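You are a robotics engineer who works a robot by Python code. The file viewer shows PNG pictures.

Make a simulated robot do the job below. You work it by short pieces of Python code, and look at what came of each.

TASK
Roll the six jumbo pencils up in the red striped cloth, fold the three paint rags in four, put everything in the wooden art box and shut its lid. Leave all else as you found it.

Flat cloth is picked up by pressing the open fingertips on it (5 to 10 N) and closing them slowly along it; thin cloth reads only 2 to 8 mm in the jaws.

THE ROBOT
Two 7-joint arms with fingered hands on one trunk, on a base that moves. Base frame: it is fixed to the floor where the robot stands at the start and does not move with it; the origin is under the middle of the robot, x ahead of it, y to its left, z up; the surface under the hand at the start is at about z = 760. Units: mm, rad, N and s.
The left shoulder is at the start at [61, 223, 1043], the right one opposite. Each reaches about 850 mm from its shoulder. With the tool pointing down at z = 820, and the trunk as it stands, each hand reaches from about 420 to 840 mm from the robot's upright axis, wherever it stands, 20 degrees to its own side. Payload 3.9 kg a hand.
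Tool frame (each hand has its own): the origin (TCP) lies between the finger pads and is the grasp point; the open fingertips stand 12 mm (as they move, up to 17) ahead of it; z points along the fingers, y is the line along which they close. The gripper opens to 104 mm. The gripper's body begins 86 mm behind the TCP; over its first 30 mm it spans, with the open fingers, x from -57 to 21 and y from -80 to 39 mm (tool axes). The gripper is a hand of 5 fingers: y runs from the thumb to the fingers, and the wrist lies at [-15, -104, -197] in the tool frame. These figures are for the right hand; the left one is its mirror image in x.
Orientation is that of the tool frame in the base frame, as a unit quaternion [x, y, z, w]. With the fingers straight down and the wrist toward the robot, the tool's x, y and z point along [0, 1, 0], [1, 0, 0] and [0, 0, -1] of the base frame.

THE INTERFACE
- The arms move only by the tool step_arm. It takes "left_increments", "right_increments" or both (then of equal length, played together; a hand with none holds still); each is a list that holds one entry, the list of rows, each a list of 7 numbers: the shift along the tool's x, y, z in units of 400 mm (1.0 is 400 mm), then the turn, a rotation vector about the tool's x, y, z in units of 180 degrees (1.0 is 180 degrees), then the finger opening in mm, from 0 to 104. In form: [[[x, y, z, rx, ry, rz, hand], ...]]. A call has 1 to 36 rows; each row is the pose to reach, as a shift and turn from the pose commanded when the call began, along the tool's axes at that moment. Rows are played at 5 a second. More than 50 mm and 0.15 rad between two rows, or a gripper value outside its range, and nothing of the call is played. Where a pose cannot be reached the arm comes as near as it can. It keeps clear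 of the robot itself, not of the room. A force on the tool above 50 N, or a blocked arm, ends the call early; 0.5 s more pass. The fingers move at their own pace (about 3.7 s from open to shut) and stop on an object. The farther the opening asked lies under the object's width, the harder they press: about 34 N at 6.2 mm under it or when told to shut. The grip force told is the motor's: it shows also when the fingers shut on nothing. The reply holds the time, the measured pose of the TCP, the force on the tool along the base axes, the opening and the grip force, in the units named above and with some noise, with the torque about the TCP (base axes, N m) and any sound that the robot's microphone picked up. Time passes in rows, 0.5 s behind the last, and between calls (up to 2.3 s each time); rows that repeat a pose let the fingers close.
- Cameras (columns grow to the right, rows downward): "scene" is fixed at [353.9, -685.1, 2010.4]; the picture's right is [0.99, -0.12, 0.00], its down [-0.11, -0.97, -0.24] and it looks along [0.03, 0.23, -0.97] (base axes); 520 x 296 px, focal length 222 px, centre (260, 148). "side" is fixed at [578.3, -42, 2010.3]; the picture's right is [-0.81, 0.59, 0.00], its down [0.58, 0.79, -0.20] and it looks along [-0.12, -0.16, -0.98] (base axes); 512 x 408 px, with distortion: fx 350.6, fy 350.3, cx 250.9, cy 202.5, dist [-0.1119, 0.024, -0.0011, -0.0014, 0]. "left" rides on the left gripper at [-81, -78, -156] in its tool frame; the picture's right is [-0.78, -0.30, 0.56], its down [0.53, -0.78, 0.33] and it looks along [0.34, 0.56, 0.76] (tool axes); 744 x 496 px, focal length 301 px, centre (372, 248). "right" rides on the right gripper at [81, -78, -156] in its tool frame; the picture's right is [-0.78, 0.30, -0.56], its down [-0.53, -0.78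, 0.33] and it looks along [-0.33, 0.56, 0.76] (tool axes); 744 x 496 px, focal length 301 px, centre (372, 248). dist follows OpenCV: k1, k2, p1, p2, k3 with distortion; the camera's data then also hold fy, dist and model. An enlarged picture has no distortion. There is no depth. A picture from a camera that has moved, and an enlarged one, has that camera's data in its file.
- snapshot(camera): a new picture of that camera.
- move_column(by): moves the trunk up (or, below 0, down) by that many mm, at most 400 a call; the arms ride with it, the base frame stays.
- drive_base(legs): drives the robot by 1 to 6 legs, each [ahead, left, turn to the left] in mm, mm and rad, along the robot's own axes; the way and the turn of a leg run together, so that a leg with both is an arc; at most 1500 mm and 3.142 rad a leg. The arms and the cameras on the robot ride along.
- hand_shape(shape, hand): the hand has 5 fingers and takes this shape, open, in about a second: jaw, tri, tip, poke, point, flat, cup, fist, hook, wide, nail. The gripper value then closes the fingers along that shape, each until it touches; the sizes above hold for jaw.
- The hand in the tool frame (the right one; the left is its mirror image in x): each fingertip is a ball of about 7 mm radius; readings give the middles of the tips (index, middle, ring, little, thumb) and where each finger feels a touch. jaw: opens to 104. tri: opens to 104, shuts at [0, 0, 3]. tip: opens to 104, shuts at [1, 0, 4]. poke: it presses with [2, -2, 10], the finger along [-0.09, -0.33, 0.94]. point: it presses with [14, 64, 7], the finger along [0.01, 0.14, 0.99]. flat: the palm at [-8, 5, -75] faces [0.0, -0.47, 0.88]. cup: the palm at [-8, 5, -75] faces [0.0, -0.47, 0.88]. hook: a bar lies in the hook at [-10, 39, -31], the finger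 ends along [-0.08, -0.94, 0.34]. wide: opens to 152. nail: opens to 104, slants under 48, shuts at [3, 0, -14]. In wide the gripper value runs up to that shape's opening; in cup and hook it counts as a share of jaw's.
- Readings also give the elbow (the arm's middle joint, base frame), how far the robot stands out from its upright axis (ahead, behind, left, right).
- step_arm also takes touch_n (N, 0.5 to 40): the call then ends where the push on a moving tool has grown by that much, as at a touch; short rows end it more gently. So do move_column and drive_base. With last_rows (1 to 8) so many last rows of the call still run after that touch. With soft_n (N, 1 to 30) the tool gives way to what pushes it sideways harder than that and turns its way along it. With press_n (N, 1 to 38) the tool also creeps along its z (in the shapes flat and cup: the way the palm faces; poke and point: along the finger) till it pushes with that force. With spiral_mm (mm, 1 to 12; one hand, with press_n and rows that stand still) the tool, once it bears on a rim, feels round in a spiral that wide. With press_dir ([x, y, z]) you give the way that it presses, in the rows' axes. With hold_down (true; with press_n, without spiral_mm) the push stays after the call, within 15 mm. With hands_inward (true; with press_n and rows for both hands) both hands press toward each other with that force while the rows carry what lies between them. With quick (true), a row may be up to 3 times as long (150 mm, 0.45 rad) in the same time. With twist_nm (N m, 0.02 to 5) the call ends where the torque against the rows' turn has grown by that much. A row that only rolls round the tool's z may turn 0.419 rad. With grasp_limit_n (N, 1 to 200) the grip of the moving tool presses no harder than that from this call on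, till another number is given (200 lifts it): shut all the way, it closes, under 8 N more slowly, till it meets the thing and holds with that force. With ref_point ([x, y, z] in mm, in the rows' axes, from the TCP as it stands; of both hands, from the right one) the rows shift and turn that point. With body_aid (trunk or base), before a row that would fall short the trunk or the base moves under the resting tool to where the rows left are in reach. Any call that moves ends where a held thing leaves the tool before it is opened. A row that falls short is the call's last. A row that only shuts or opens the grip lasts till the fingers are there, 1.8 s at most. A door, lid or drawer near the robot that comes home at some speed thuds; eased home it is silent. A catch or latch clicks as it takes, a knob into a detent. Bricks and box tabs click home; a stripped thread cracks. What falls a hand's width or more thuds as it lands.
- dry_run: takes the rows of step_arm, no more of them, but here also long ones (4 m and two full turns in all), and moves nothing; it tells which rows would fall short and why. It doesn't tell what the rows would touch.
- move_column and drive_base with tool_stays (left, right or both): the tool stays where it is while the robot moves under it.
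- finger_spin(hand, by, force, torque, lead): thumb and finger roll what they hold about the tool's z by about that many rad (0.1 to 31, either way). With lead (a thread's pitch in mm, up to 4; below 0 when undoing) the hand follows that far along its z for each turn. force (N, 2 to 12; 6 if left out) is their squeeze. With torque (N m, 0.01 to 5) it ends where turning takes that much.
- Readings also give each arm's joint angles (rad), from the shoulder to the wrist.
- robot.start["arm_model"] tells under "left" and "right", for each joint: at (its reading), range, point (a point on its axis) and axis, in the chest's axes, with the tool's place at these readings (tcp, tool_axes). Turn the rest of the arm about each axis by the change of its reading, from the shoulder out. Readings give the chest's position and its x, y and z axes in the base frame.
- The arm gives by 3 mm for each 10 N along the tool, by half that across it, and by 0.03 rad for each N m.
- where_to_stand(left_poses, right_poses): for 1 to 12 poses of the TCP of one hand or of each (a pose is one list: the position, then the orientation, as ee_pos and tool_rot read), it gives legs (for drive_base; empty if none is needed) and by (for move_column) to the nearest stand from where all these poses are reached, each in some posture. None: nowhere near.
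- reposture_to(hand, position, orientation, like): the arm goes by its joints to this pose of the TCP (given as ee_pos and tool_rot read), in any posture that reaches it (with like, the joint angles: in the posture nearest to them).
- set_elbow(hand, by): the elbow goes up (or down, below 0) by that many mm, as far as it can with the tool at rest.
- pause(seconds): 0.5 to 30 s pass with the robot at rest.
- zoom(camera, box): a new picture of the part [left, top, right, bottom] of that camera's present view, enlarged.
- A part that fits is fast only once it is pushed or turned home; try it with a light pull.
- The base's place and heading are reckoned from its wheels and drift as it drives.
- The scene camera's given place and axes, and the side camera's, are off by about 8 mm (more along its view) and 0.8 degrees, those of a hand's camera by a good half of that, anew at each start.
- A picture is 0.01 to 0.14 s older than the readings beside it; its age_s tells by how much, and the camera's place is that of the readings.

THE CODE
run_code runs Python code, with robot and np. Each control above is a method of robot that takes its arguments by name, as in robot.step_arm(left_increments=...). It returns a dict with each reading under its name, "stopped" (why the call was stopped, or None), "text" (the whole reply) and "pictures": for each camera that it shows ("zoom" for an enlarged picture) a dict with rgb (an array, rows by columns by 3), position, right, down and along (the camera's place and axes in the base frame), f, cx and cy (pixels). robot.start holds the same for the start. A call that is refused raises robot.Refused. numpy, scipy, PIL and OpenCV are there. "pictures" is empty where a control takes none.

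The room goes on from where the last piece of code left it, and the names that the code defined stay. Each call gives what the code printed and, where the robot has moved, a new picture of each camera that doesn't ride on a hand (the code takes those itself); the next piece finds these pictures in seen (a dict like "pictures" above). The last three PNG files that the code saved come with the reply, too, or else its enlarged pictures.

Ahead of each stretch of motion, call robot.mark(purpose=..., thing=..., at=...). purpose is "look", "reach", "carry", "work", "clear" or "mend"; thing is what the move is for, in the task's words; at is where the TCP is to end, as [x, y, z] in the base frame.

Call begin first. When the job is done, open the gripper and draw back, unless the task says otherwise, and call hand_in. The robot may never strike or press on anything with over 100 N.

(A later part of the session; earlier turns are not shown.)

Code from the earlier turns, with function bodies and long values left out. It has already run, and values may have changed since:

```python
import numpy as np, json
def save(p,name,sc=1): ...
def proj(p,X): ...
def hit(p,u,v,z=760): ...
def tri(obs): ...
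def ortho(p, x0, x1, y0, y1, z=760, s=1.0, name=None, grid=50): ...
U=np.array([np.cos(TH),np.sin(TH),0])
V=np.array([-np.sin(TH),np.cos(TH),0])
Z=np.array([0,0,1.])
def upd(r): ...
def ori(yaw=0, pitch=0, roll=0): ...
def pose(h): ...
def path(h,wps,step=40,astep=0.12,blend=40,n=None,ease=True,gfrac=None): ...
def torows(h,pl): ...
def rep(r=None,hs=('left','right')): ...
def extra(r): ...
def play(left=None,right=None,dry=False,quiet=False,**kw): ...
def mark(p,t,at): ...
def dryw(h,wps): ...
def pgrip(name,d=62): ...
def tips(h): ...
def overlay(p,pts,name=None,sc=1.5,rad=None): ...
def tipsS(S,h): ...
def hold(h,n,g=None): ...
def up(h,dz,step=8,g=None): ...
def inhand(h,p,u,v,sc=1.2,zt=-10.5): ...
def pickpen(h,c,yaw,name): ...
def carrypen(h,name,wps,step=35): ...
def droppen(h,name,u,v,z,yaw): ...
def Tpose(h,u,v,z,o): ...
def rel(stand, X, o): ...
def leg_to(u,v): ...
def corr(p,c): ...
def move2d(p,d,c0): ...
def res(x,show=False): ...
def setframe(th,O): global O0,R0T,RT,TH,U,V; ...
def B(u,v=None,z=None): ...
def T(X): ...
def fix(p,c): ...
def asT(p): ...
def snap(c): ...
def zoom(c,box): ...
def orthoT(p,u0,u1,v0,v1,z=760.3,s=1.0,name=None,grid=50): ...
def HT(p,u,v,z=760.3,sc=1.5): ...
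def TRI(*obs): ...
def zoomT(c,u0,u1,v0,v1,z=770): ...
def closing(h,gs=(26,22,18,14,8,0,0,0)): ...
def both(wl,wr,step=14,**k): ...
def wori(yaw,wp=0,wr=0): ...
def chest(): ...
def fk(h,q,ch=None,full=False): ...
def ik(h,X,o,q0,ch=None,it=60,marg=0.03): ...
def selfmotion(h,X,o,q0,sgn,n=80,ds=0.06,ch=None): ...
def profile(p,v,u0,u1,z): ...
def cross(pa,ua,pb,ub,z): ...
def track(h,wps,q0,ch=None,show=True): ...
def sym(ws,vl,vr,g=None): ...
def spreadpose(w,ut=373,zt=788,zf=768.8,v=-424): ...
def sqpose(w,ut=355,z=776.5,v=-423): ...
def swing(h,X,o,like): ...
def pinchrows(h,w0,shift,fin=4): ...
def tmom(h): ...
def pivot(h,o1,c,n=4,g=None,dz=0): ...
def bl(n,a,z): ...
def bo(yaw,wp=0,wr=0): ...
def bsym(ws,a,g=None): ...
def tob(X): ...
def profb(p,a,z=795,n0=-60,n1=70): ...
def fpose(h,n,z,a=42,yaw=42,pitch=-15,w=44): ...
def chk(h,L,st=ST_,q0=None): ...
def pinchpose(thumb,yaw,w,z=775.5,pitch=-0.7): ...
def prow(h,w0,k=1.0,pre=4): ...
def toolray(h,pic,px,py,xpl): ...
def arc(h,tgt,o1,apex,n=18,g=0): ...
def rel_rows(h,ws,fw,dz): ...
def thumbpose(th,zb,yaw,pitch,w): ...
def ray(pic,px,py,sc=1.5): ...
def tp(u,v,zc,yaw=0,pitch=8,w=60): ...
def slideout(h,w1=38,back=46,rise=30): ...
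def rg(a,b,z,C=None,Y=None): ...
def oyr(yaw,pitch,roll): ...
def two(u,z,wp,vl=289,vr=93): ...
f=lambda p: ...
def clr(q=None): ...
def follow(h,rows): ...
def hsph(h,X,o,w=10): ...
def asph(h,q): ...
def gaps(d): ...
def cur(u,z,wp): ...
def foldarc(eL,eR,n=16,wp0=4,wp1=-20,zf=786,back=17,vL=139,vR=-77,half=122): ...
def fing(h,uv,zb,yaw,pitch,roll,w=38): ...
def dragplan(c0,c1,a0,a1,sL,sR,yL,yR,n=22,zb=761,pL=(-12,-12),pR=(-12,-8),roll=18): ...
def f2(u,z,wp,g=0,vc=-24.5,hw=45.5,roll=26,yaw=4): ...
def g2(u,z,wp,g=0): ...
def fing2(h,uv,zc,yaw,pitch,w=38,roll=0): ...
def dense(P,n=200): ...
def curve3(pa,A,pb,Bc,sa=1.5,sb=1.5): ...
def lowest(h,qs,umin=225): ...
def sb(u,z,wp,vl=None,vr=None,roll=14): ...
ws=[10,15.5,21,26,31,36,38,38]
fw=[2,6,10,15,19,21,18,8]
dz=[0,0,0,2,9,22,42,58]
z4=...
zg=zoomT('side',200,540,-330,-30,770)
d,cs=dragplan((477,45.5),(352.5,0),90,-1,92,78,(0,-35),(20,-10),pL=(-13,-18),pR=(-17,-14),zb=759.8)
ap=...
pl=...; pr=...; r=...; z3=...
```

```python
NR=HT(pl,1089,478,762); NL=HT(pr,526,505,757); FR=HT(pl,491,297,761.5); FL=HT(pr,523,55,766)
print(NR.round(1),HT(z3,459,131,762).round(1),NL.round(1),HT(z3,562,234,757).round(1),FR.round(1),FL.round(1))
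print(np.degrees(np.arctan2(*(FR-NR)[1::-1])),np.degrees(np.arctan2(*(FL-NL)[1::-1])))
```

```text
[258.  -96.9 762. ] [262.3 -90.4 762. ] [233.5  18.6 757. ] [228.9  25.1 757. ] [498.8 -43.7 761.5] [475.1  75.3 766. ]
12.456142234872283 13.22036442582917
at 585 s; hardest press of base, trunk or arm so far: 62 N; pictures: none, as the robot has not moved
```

```python
(pL,oL),(pR,oR)=pose('left'),pose('right')
dl=-U*9.5-V*9-Z*1.0; dr=-U*5+V*34-Z*1.0
ts=(0,0,.15,.4,.65,.88,1,1)
L_=[(pL+np.r_[dl[:2]*t,dl[2]],oL,38) for t in ts]; R_=[(pR+np.r_[dr[:2]*t,dr[2]],oR,38) for t in ts]
print(gaps(dict(left=L_,right=R_)))
mark('work','beige paint rag',R_[-1][0])
r=play(left=L_,right=R_,press_n=4.5)
pl=snap('left'); pr=snap('right'); save(pl,'l.png',1.5); save(pr,'r.png',1.5)
```

```text
[63, 63, 60, 55, 51, 49, 48, 48]
  | left joints allow a turn about the tool's z of: [0.698, -1.571] / right joints allow a turn about the tool's z of: [1.745, -3.491] / hardest press of base, trunk or arm so far: 62 N / stops so far: 1
left T [412.3  -2.4 783.1] F [ 2.1 -0.7  3.2] w 37.8 gf 0.1 q [1.48, 0.24, -1.21, 1.04, 1.41, -1.3, 0.25]
right T [247.2  44.  782.4] F [-1.3 -1.5 -0.5] w 37.6 gf 0.1 q [1.93, 0.26, -1.95, 1.97, 1.09, -1.12, 2.2]
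at 587 s; hardest press of base, trunk or arm so far: 62 N; pictures: scene, side, l.png, r.png
```

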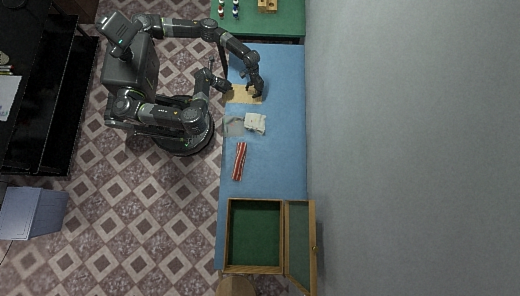

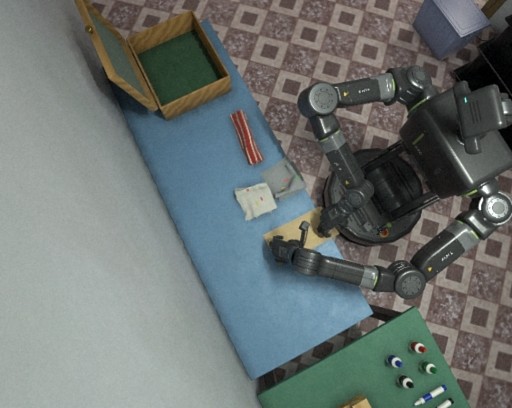

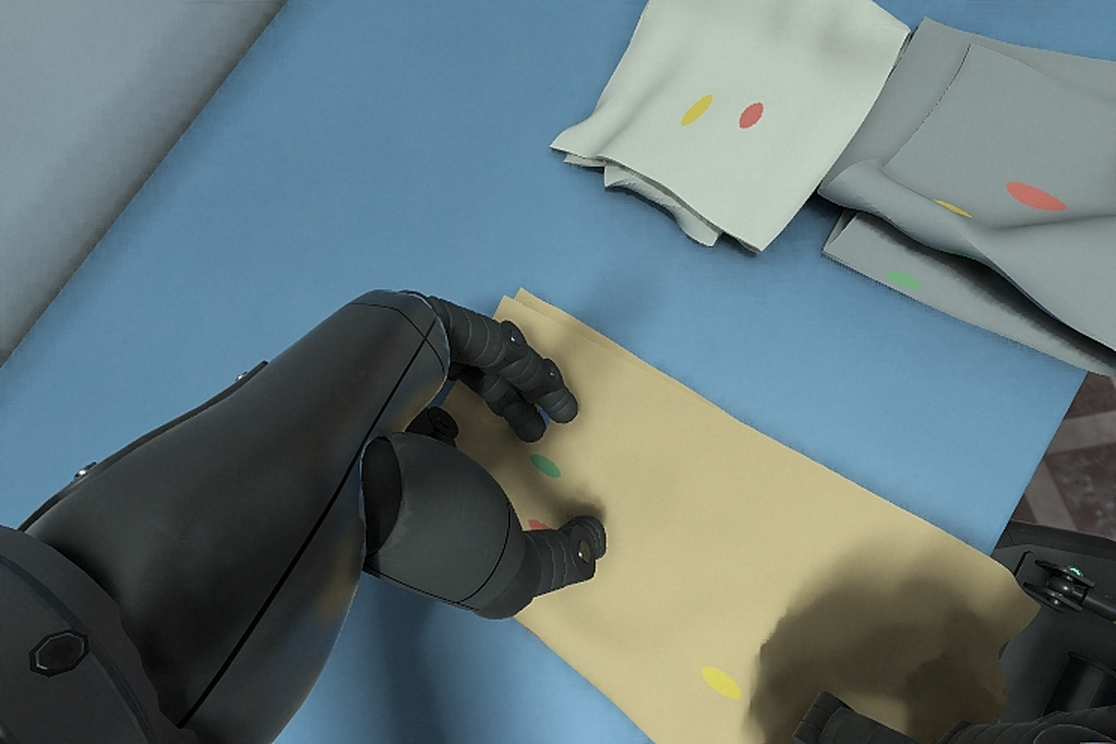

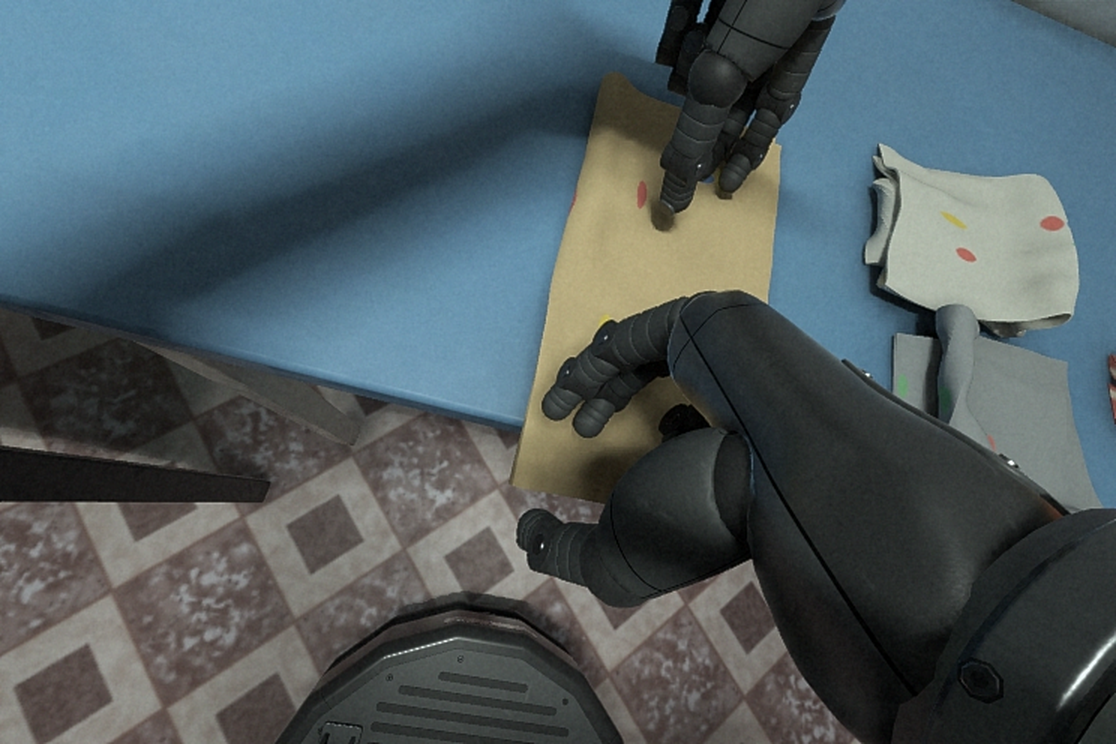

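```python
print(HT(pl,1040,607,750).round(1),HT(pl,991,556,760).round(1),HT(pr,511,484,755).round(1),HT(pl,521,288,761.5).round(1),HT(pr,610,73,766).round(1))
VC2,HW2=-3,44
def g2(u,z,wp,g=0,hw=None): return f2(u,z,wp,g,vc=VC2,hw=HW2 if hw is None else hw)
(pL,oL),(pR,oR)=pose('left'),pose('right')
wl=[(pL+Z*22,oL,40),g2(320,825,10,50,70)[0],g2(228,795,45,60,56)[0],g2(198,756,70,60)[0]]
wr=[(pR+Z*20,oR,40),g2(245,808,10,50,48)[1],g2(219,782,42,60,50)[1],g2(198,756,70,60)[1]]
d=both(wl,wr,step=35,astep=0.11,blend=25)
print(len(d['left']),gaps(d)); c=[clr(q) for q in follow('left',d['left'])]; print(c)
r=play(**d,dry=True)
if 'every row' in r['text'] and min(c)>35 and min(gaps(d))>20:
    mark('reach','beige paint rag',d['right'][-1][0])
    r=play(**d); print(clr())
    za=zoom('left',[325,240,535,380]); zb=zoom('right',[205,225,415,365]); save(za,'l.png',1.5); save(zb,'r.png',1.5)
    z3=zoomT('side',180,520,-300,140,770); save(z3,'z.png',1.5)
```

```text
[237.1 -57.5 750. ] [263. -63. 760.] [236.4  58.9 755. ] [479.5 -63.7 761.5] [482.7  55.9 766. ]
19 [47, 37, 37, 44, 57, 72, 84, 89, 89, 87, 80, 72, 64, 58, 52, 46, 41, 38, 36]
[158, 134, 112, 97, 87, 83, 82, 82, 81, 78, 78, 84, 95, 109, 122, 134, 143, 148, 149]
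DRY every row is in reach
left fingertips at the last pose, as now bent (base frame): [[208.0, 10.0, 778.0], [218.0, 24.0, 777.0], [171.0, 74.0, 764.0], [173.0, 88.0, 764.0], [195.0, 24.0, 728.0]]
right fingertips at the last pose, as now bent (base frame): [[198.0, -55.0, 779.0], [204.0, -72.0, 778.0], [144.0, -106.0, 765.0], [141.0, -119.0, 765.0], [182.0, -65.0, 729.0]]
  | left joints allow a turn about the tool's z of: [4.538, -2.618] / right joints allow a turn about the tool's z of: [2.967, -3.491] / hardest press of base, trunk or arm so far: 62 N / stops so far: 1
left T [198.8  42.4 754.3] F [-3.2 -0.1 -1.8] w 60.3 gf 0.1 q [0.31, 0.78, -1.25, 2.08, -1.74, -0.96, 2.15]
right T [198.8 -46.  755.7] F [ 2.  -2.8  1.4] w 59.2 gf 0.0 q [1.04, 0.63, -2.12, 2.06, -1.4, -1.56, 2.09]
155
at 592 s; hardest press of base, trunk or arm so far: 62 N; pictures: scene, side, l.png, r.png, z.png
```

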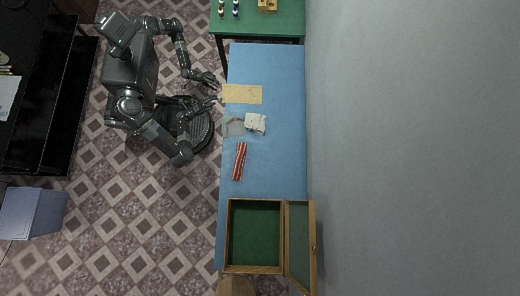

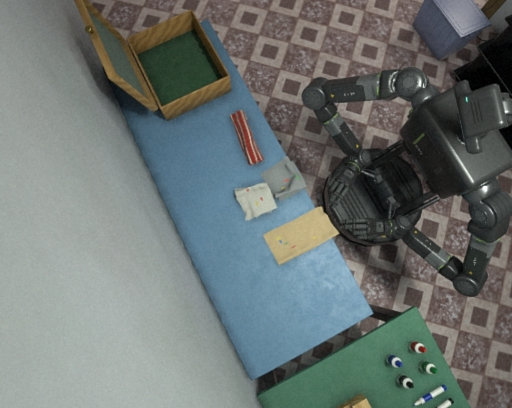

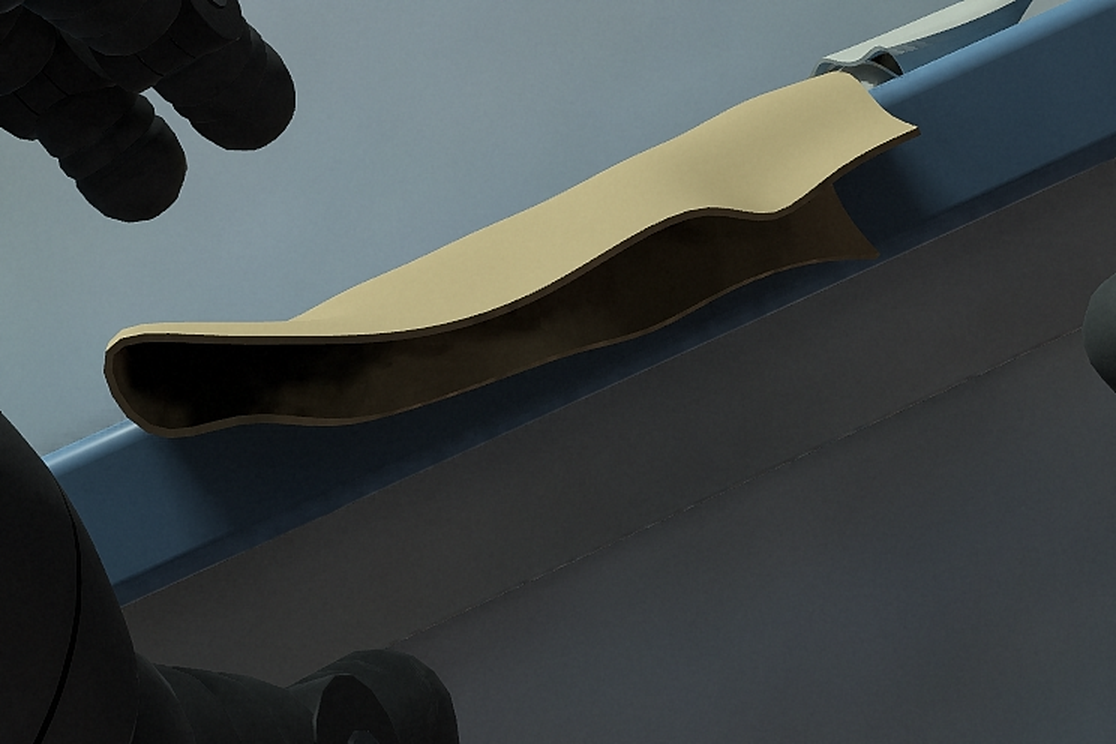

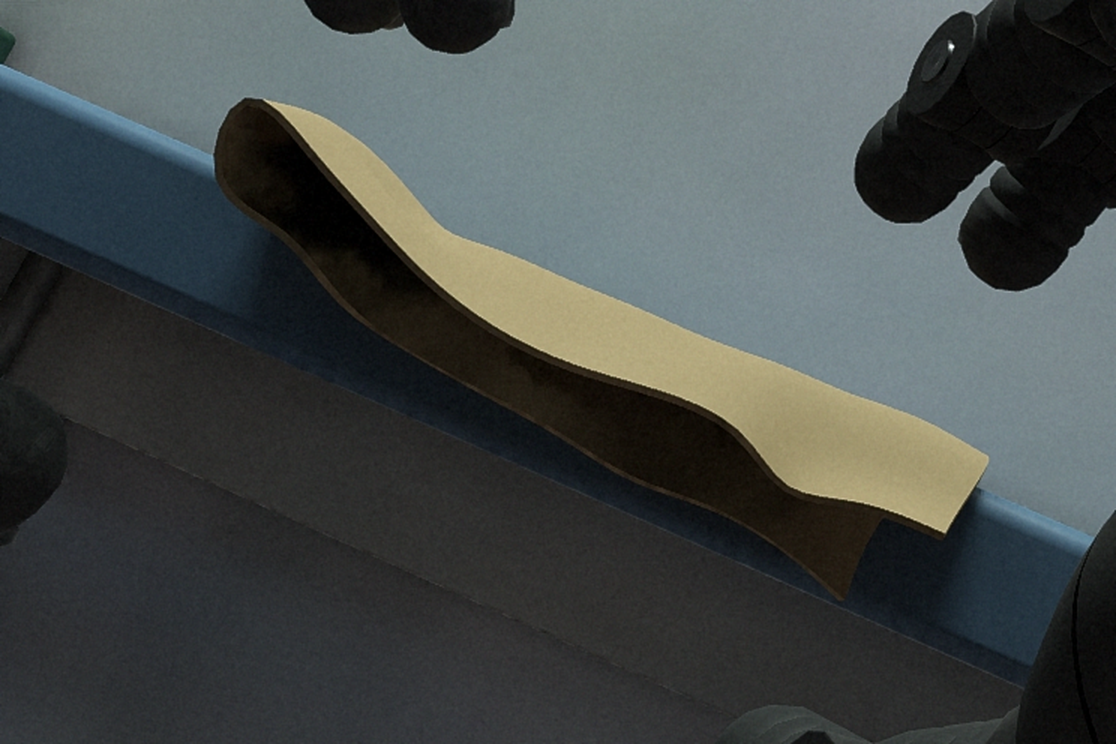

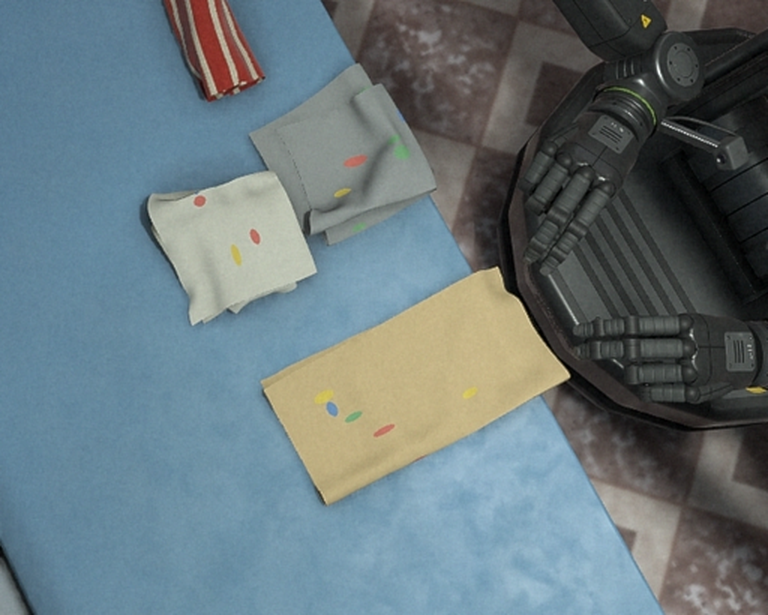

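```python
for nm,a,b in[('top corner',(918,129),(945,535)),('low corner',(877,257),(843,601)),('loop top',(125,333),(255,99)),('loop left',(110,390),(216,160)),('low sag',(360,423),(360,322))]:
    print(nm,TRI((za,*a,1.5),(zb,*b,1.5)))
```

```text
top corner (array([240.2, -58.2, 750.4]), [1.2823293863539165, 1.282329386353895])
low corner (array([252.3, -48.8, 736.2]), [1.3346935824490658, 1.33469358244937])
loop top (array([228.7,  55.1, 767.2]), [1.485276085735592, 1.4852760857356886])
loop left (array([238.2,  60.3, 759.8]), [3.535059508036344, 3.535059508036235])
low sag (array([241.1,  30.9, 744.7]), [1.1722379071653857, 1.1722379071655746])
at 592 s; hardest press of base, trunk or arm so far: 62 N; pictures: none, as the robot has not moved
```

```python
VC2,HW2=5,42
def bythumb(k,u,z,w,wp=70):
    X,o,_=g2(0,0,wp)[k]; v=T(X)[1]; return (B(u,v,z)-o.apply([0,-(w/2+8),2.8]),o,w)
TP=[(54.5,254.5,724),(49,253,729),(43.5,251.5,734),(38,250.5,739),(32.5,250,743),(27,249,747),(21.5,248,750),(16,248,753),(10.5,247.5,755),(5,247,756),(0,247,756),(0,247,756),(0,247,756)]
ap=both([bythumb(0,215,720,60),bythumb(0,249,721,60)],[bythumb(1,215,720,60),bythumb(1,254,721,60)],step=16)
d=dict(left=ap['left']+[bythumb(0,min(u,249)-1,z+1,w) for w,u,z in TP],right=ap['right']+[bythumb(1,u,z,w) for w,u,z in TP])
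print(min(gaps(d)),min(clr(q) for q in follow('left',d['left'])),T(d['left'][-1][0]),T(d['right'][-1][0]))
r=play(**d,dry=True)
if 'every row' in r['text']:
    mark('reach','beige paint rag',d['right'][-1][0])
    r=play(**d,grasp_limit_n=15)
    za=zoom('left',[310,200,550,360]); zb=zoom('right',[200,200,440,360]); save(za,'l.png',1.5); save(zb,'r.png',1.5)
    z3=zoomT('side',180,520,-140,140,770); save(z3,'z.png',1.5)
```

```text
29 119 [246.4  47.7 765.4] [247.4 -37.7 764.4]
DRY every row is in reach
left fingertips at the last pose, as now bent (base frame): [[259.0, 7.0, 800.0], [269.0, 21.0, 798.0], [219.0, 73.0, 775.0], [220.0, 86.0, 775.0], [239.0, 23.0, 729.0]]
right fingertips at the last pose, as now bent (base frame): [[252.0, -53.0, 798.0], [257.0, -69.0, 797.0], [193.0, -105.0, 774.0], [191.0, -117.0, 774.0], [227.0, -64.0, 728.0]]
  | left joints allow a turn about the tool's z of: [4.712, -2.618] / right joints allow a turn about the tool's z of: [2.793, -3.84] / hardest press of base, trunk or arm so far: 62 N / stops so far: 1
left T [245.9  47.6 765.7] F [-3.6 -0.3 -1.7] w 0.0 gf 14.7 q [0.42, 0.77, -1.21, 2.04, -1.65, -0.89, 2.18]
right T [246.7 -36.9 764.7] F [ 0.9 -1.7  4.5] w 0.0 gf 14.5 q [1.1, 0.62, -2.04, 2.0, -1.31, -1.47, 2.15]
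at 596 s; hardest press of base, trunk or arm so far: 62 N; pictures: scene, side, l.png, r.png, z.png
```

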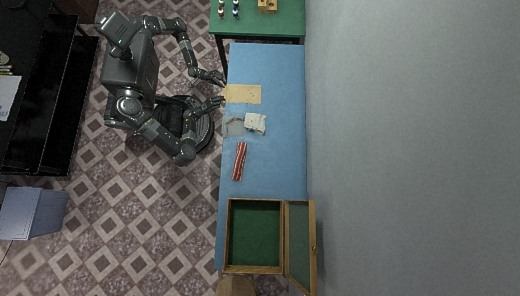

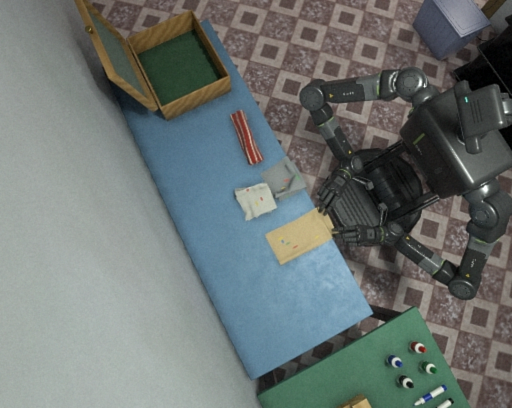

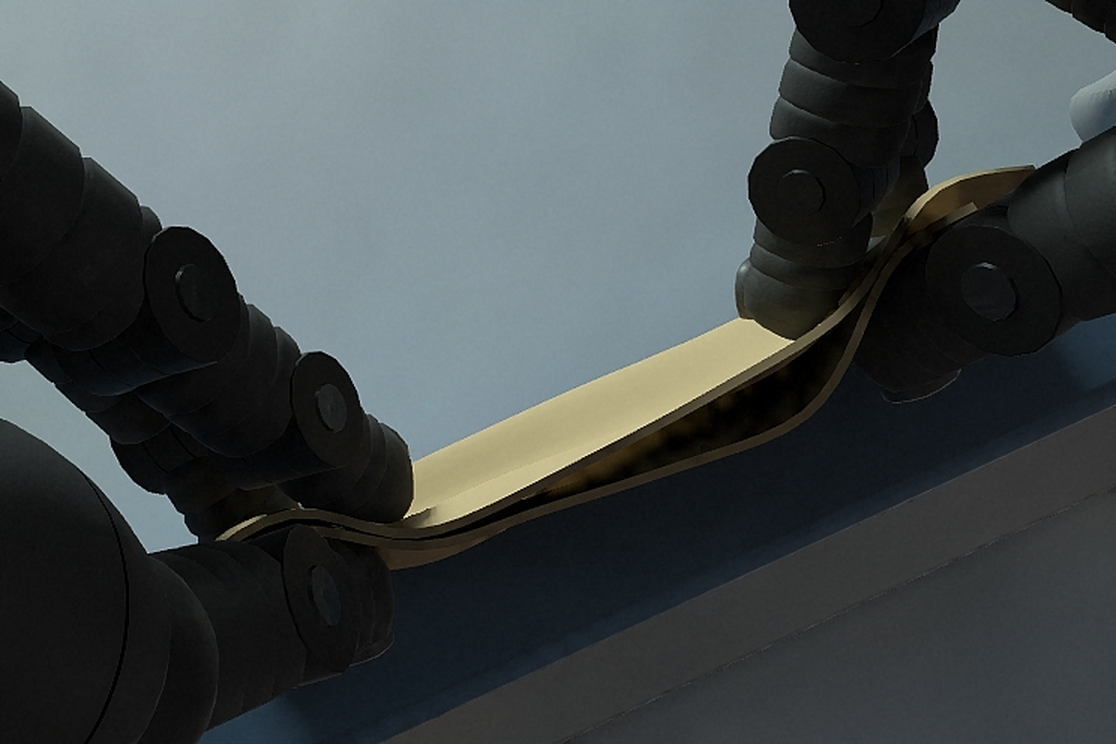

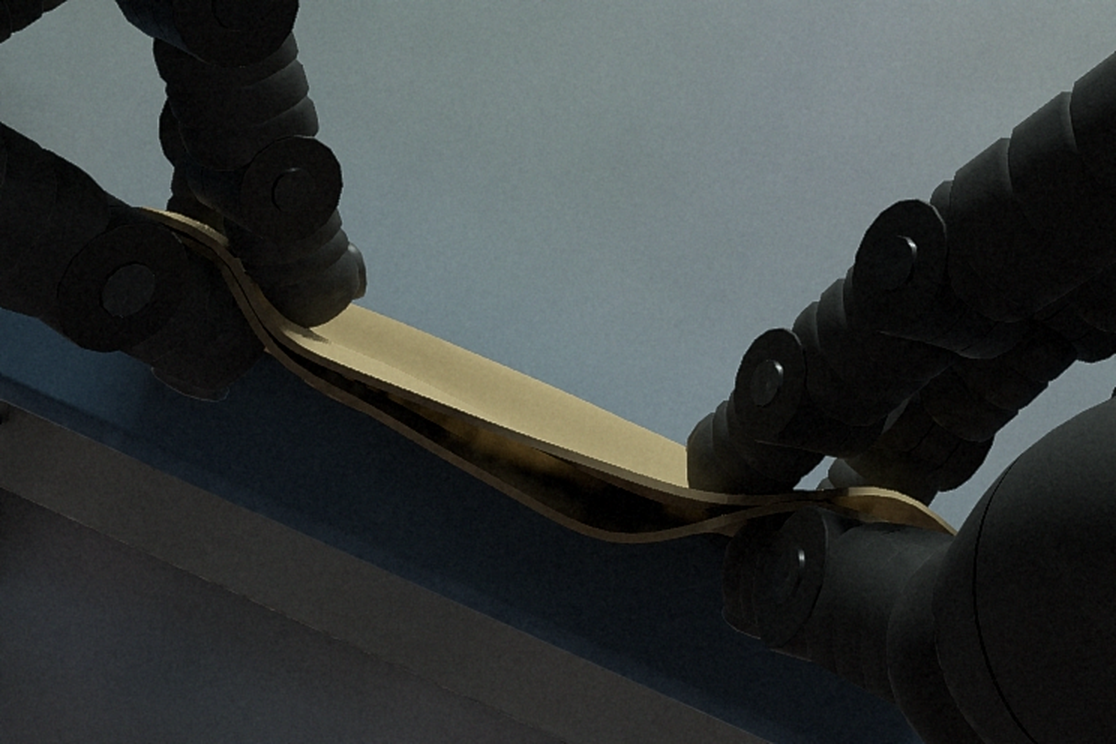

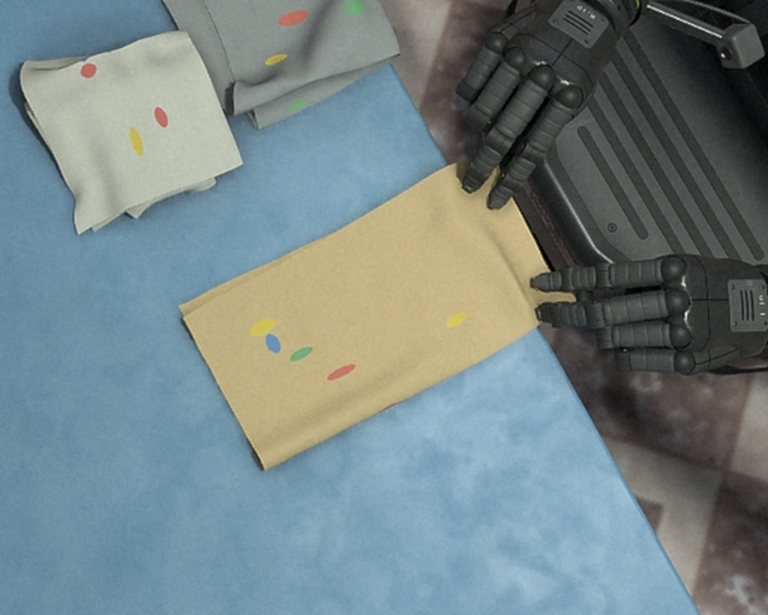

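```python
W=[g2(250,795,55),g2(250,835,28),g2(238,868,6),g2(226,886,-6)]
d=both([w[0] for w in W],[w[1] for w in W],step=14,astep=0.085,blend=20)
print(len(d['left']),min(gaps(d)),[clr(q) for q in follow('left',d['left'])])
for h in d: print([round(q[3],2) for q in follow(h,d[h])])
r=play(**d,dry=True)
```

```text
18 32 [124, 123, 120, 115, 108, 101, 93, 86, 80, 72, 67, 63, 62, 63, 64, 67, 69, 71]
[np.float64(2.07), np.float64(2.15), np.float64(2.22), np.float64(2.28), np.float64(2.34), np.float64(2.38), np.float64(2.42), np.float64(2.44), np.float64(2.46), np.float64(2.47), np.float64(2.47), np.float64(2.46), np.float64(2.45), np.float64(2.42), np.float64(2.4), np.float64(2.36), np.float64(2.34), np.float64(2.33)]
[np.float64(2.04), np.float64(2.12), np.float64(2.19), np.float64(2.25), np.float64(2.3), np.float64(2.35), np.float64(2.39), np.float64(2.41), np.float64(2.43), np.float64(2.44), np.float64(2.44), np.float64(2.43), np.float64(2.42), np.float64(2.39), np.float64(2.37), np.float64(2.34), np.float64(2.31), np.float64(2.3)]
DRY every row is in reach
left fingertips at the last pose, as now bent (base frame): [[231.0, 15.0, 885.0], [233.0, 32.0, 876.0], [238.0, 72.0, 929.0], [239.0, 84.0, 929.0], [220.0, 25.0, 882.0]]
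right fingertips at the last pose, as now bent (base frame): [[221.0, -50.0, 886.0], [220.0, -68.0, 876.0], [212.0, -110.0, 930.0], [210.0, -122.0, 930.0], [209.0, -59.0, 882.0]]
at 596 s; hardest press of base, trunk or arm so far: 62 N; pictures: scene, side
```

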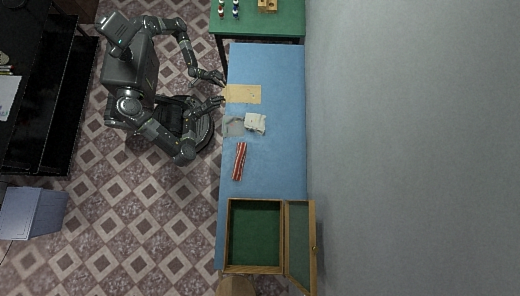

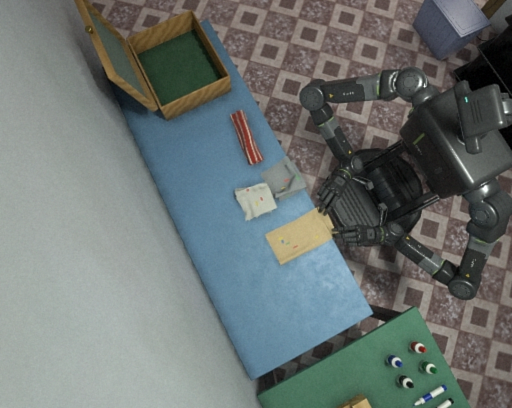

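```python
mark('work','beige paint rag',d['right'][-1][0])
r=play(**d); print(clr())
pl=snap('left'); pr=snap('right'); save(pl,'l.png',1.5); save(pr,'r.png',1.5)
z3=zoomT('side',180,480,-140,140,770); save(z3,'z.png',1.5)
```

```text
| left joints allow a turn about the tool's z of: [4.189, -2.443] / right joints allow a turn about the tool's z of: [2.443, -0.873] / hardest press of base, trunk or arm so far: 62 N / stops so far: 1
left T [226.9  47.4 885.9] F [-0.5 -3.1  0.5] w 0.0 gf 14.8 q [1.23, 0.74, -0.9, 2.34, 1.03, -1.52, 1.46]
right T [227.2 -36.6 885.4] F [-0.4  0.6 -0.7] w 0.0 gf 15.2 q [1.81, 0.75, -1.55, 2.3, 1.08, -1.17, 1.77]
78
at 601 s; hardest press of base, trunk or arm so far: 62 N; pictures: scene, side, l.png, r.png, z.png
```

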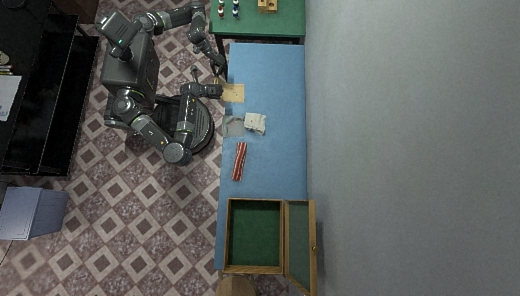

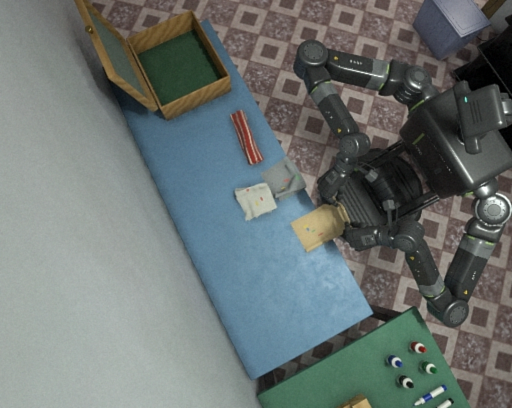

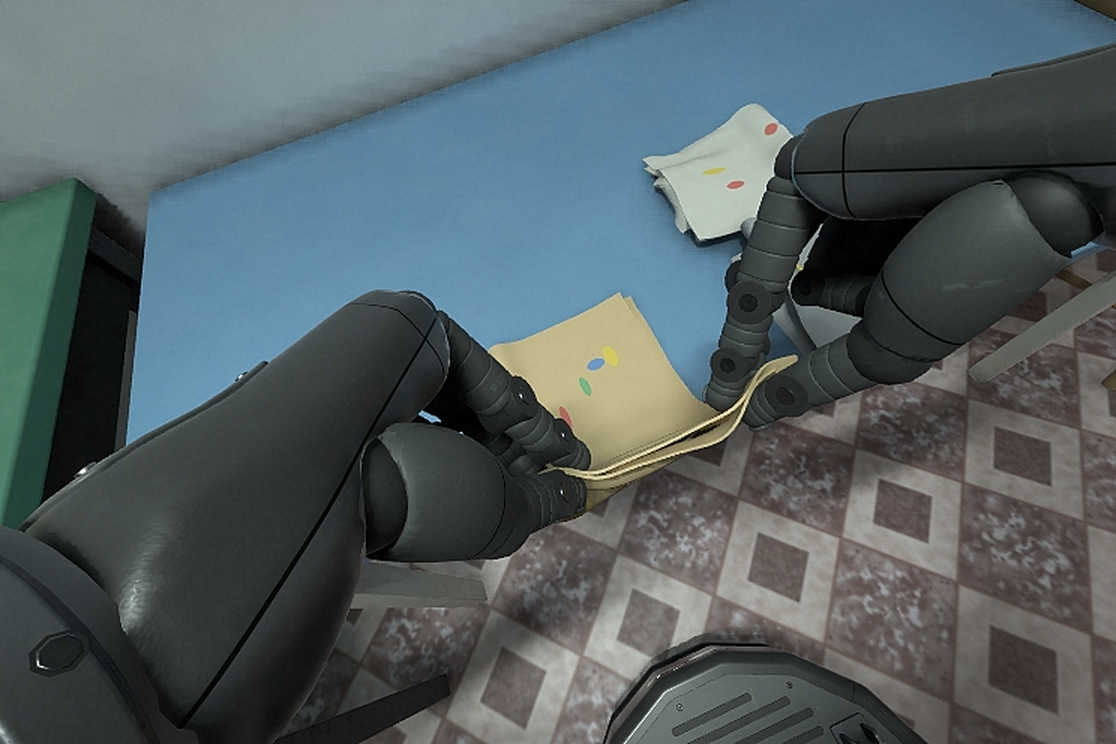

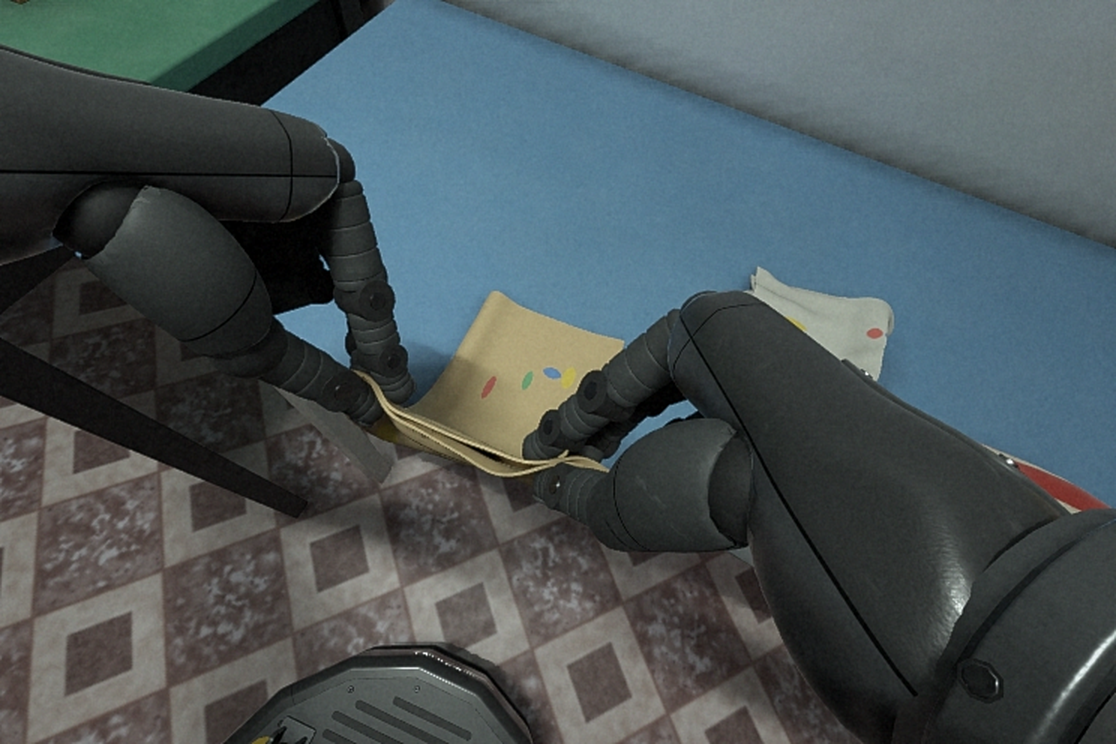

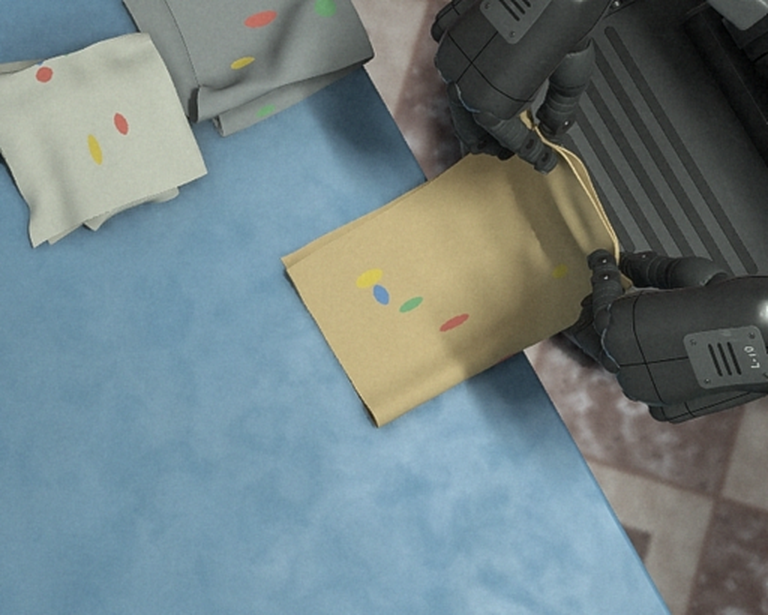

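```python
print('FR',HT(pl,619,293,764),HT(pl,631,297,761),HT(z3,282,259,761),'FL',HT(pr,494,291,766),HT(z3,378,427,764))
print('edge',TRI((pl,582,473,1.5),(pr,385,403,1.5))[0],TRI((pl,745,397,1.5),(pr,547,461,1.5))[0],'corner',TRI((pl,797,357,1.5),(pr,610,468,1.5)))
```

```text
FR [376.3 -50.  764. ] [370.4 -57.8 761. ] [371.9 -52.3 761. ] FL [372.7  63.2 766. ] [370.8  69.5 764. ]
edge [220.8  39.4 885.7] [222.8 -31.6 890.8] corner (array([227.3, -54.8, 898.7]), [1.2924007824162744, 1.2924007824161936])
at 601 s; hardest press of base, trunk or arm so far: 62 N; pictures: none, as the robot has not moved
```

```python
W=[g2(221,904,-7),g2(245,885,-8),g2(285,850,-12)]
d=both([w[0] for w in W],[w[1] for w in W],step=11,astep=0.085,blend=3)
print(len(d['left']),[T(x[0]).round().tolist() for x in d['left']][:5],min(gaps(d)),min(clr(q) for q in follow('left',d['left'])))
# make sure the top of the lift is really reached
for k,h in enumerate(('left','right')):
    d[h]=[g2(225,892,-6.3)[k],g2(222,901,-7)[k],g2(222,905,-7)[k],g2(230,900,-7)[k],g2(242,888,-8)[k],g2(254,876,-9)[k],g2(267,864,-10)[k],g2(279,855,-11)[k],g2(287,849,-12)[k],g2(290,847,-12)[k]]
r=play(**d,dry=True)
if 'every row' in r['text']:
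    mark('work','beige paint rag',d['right'][-1][0])
    r=play(**d); print(clr())
    pl=snap('left'); pr=snap('right'); save(pl,'l.png',1.5); save(pr,'r.png',1.5)
    z3=zoomT('side',180,480,-140,140,770); save(z3,'z.png',1.5)
```

```text
11 [[225.0, 47.0, 891.0], [222.0, 47.0, 901.0], [227.0, 47.0, 899.0], [235.0, 47.0, 893.0], [244.0, 47.0, 886.0]] 32 64
DRY every row is in reach
left fingertips at the last pose, as now bent (base frame): [[293.0, 6.0, 845.0], [294.0, 23.0, 837.0], [308.0, 63.0, 894.0], [310.0, 76.0, 894.0], [283.0, 15.0, 844.0]]
right fingertips at the last pose, as now bent (base frame): [[282.0, -60.0, 848.0], [281.0, -77.0, 837.0], [281.0, -123.0, 894.0], [280.0, -135.0, 894.0], [272.0, -68.0, 845.0]]
  | left joints allow a turn about the tool's z of: [3.665, -2.618] / right joints allow a turn about the tool's z of: [2.443, -3.665] / hardest press of base, trunk or arm so far: 62 N / stops so far: 1
left T [289.9  46.6 846.4] F [-0.3 -3.1  0.5] w 0.0 gf 14.8 q [1.21, 0.68, -0.93, 2.03, 1.07, -1.42, 1.25]
right T [289.8 -37.2 846.8] F [-1.1  0.9 -0.6] w 0.0 gf 15.3 q [1.74, 0.7, -1.58, 2.0, 1.21, -1.05, 1.53]
62
at 603 s; hardest press of base, trunk or arm so far: 62 N; pictures: scene, side, l.png, r.png, z.png
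```

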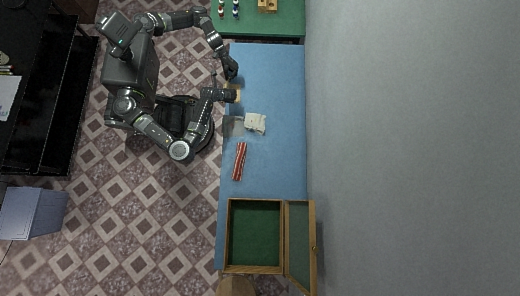

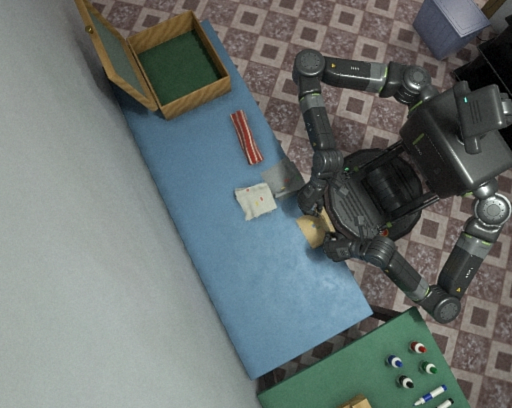

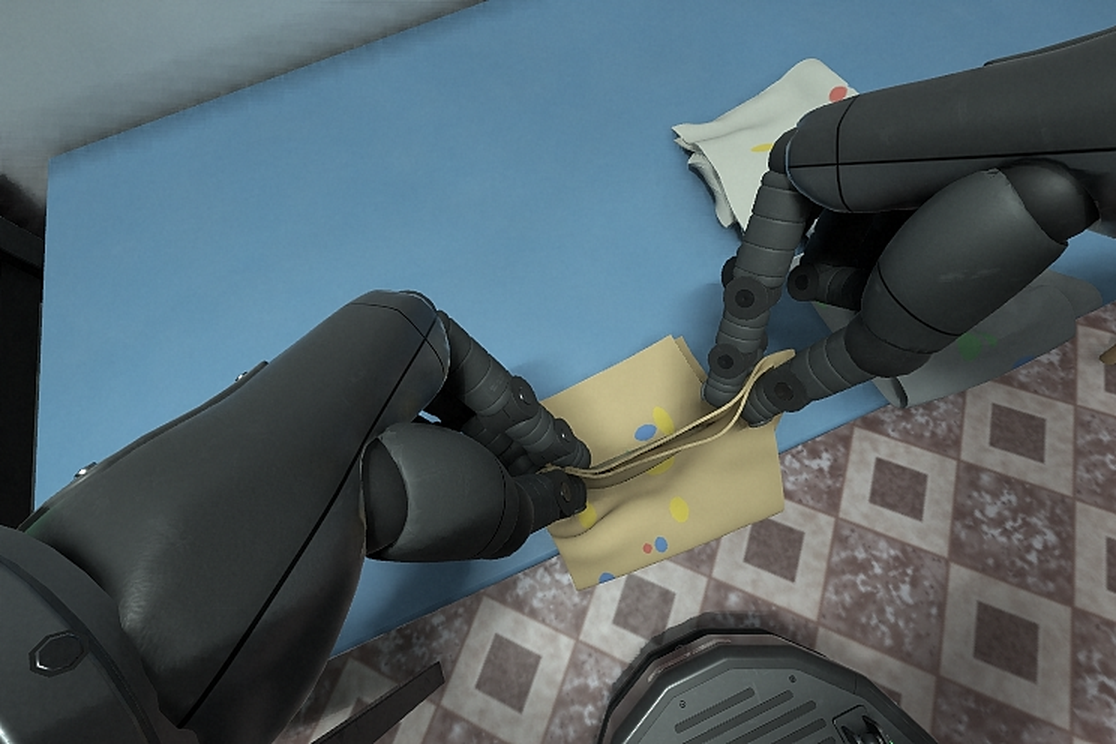

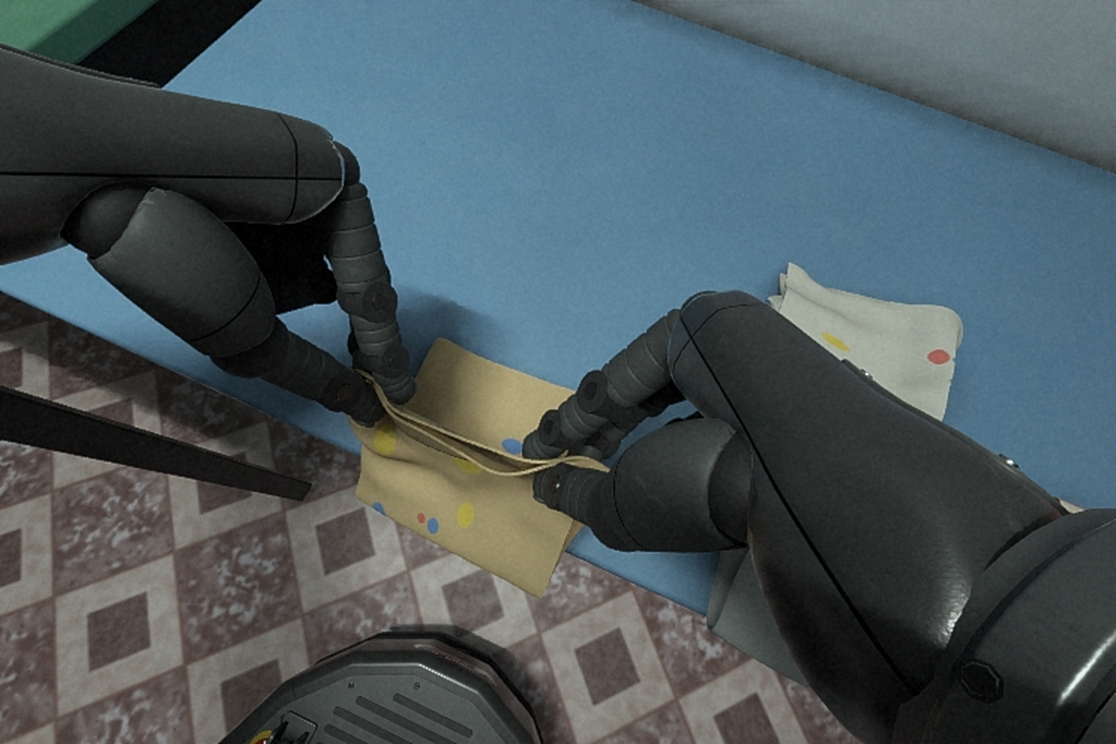

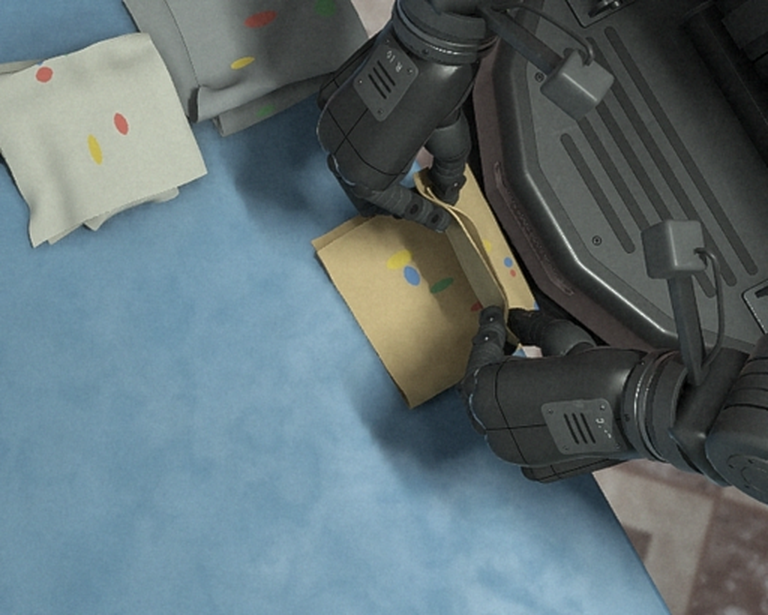

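```python
FR=HT(pl,671,335,764); FL=HT(pr,438,337,766); print(FR,FL,TRI((pl,784,510,1.5),(pr,543,597,1.5))[0],TRI((pl,580,591,1.5),(pr,356,497,1.5))[0])
uf=(FR[0]+FL[0])/2-15
W=[g2(315,824,-17),g2(uf-6,802,-22),g2(uf,789,-24)]
d=both([w[0] for w in W],[w[1] for w in W],step=11,astep=0.085,blend=15)
print(len(d['left']),min(gaps(d)),min(clr(q) for q in follow('left',d['left'])))
r=play(**d,dry=True)
if 'every row' in r['text']:
    mark('work','beige paint rag',d['right'][-1][0])
    r=play(**d); print(clr())
    pl=snap('left'); pr=snap('right'); save(pl,'l.png',1.5); save(pr,'r.png',1.5)
    z3=zoomT('side',180,480,-140,140,770); save(z3,'z.png',1.5)
```

```text
[352.7 -51.2 764. ] [347.3  63.9 766. ] [235.  -58.3 756.3] [241.4  62.7 752.2]
9 32 51
DRY every row is in reach
left fingertips at the last pose, as now bent (base frame): [[338.0, 0.0, 787.0], [337.0, 18.0, 780.0], [362.0, 56.0, 833.0], [364.0, 69.0, 834.0], [328.0, 10.0, 788.0]]
right fingertips at the last pose, as now bent (base frame): [[327.0, -66.0, 789.0], [323.0, -83.0, 780.0], [335.0, -131.0, 834.0], [334.0, -143.0, 833.0], [317.0, -74.0, 789.0]]
  | left joints allow a turn about the tool's z of: [2.269, -1.92] / right joints allow a turn about the tool's z of: [1.92, -2.269] / hardest press of base, trunk or arm so far: 62 N / stops so far: 1
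left T [335.2  46.8 788.8] F [-0.2 -3.6  0.9] w 0.0 gf 14.7 q [1.19, 0.56, -0.96, 1.67, 1.18, -1.4, 1.08]
right T [335.3 -37.4 788.6] F [-1.4  1.6 -0.9] w 0.0 gf 15.0 q [1.64, 0.58, -1.6, 1.64, 1.45, -1.01, 1.25]
50
at 605 s; hardest press of base, trunk or arm so far: 62 N; pictures: scene, side, l.png, r.png, z.png
```

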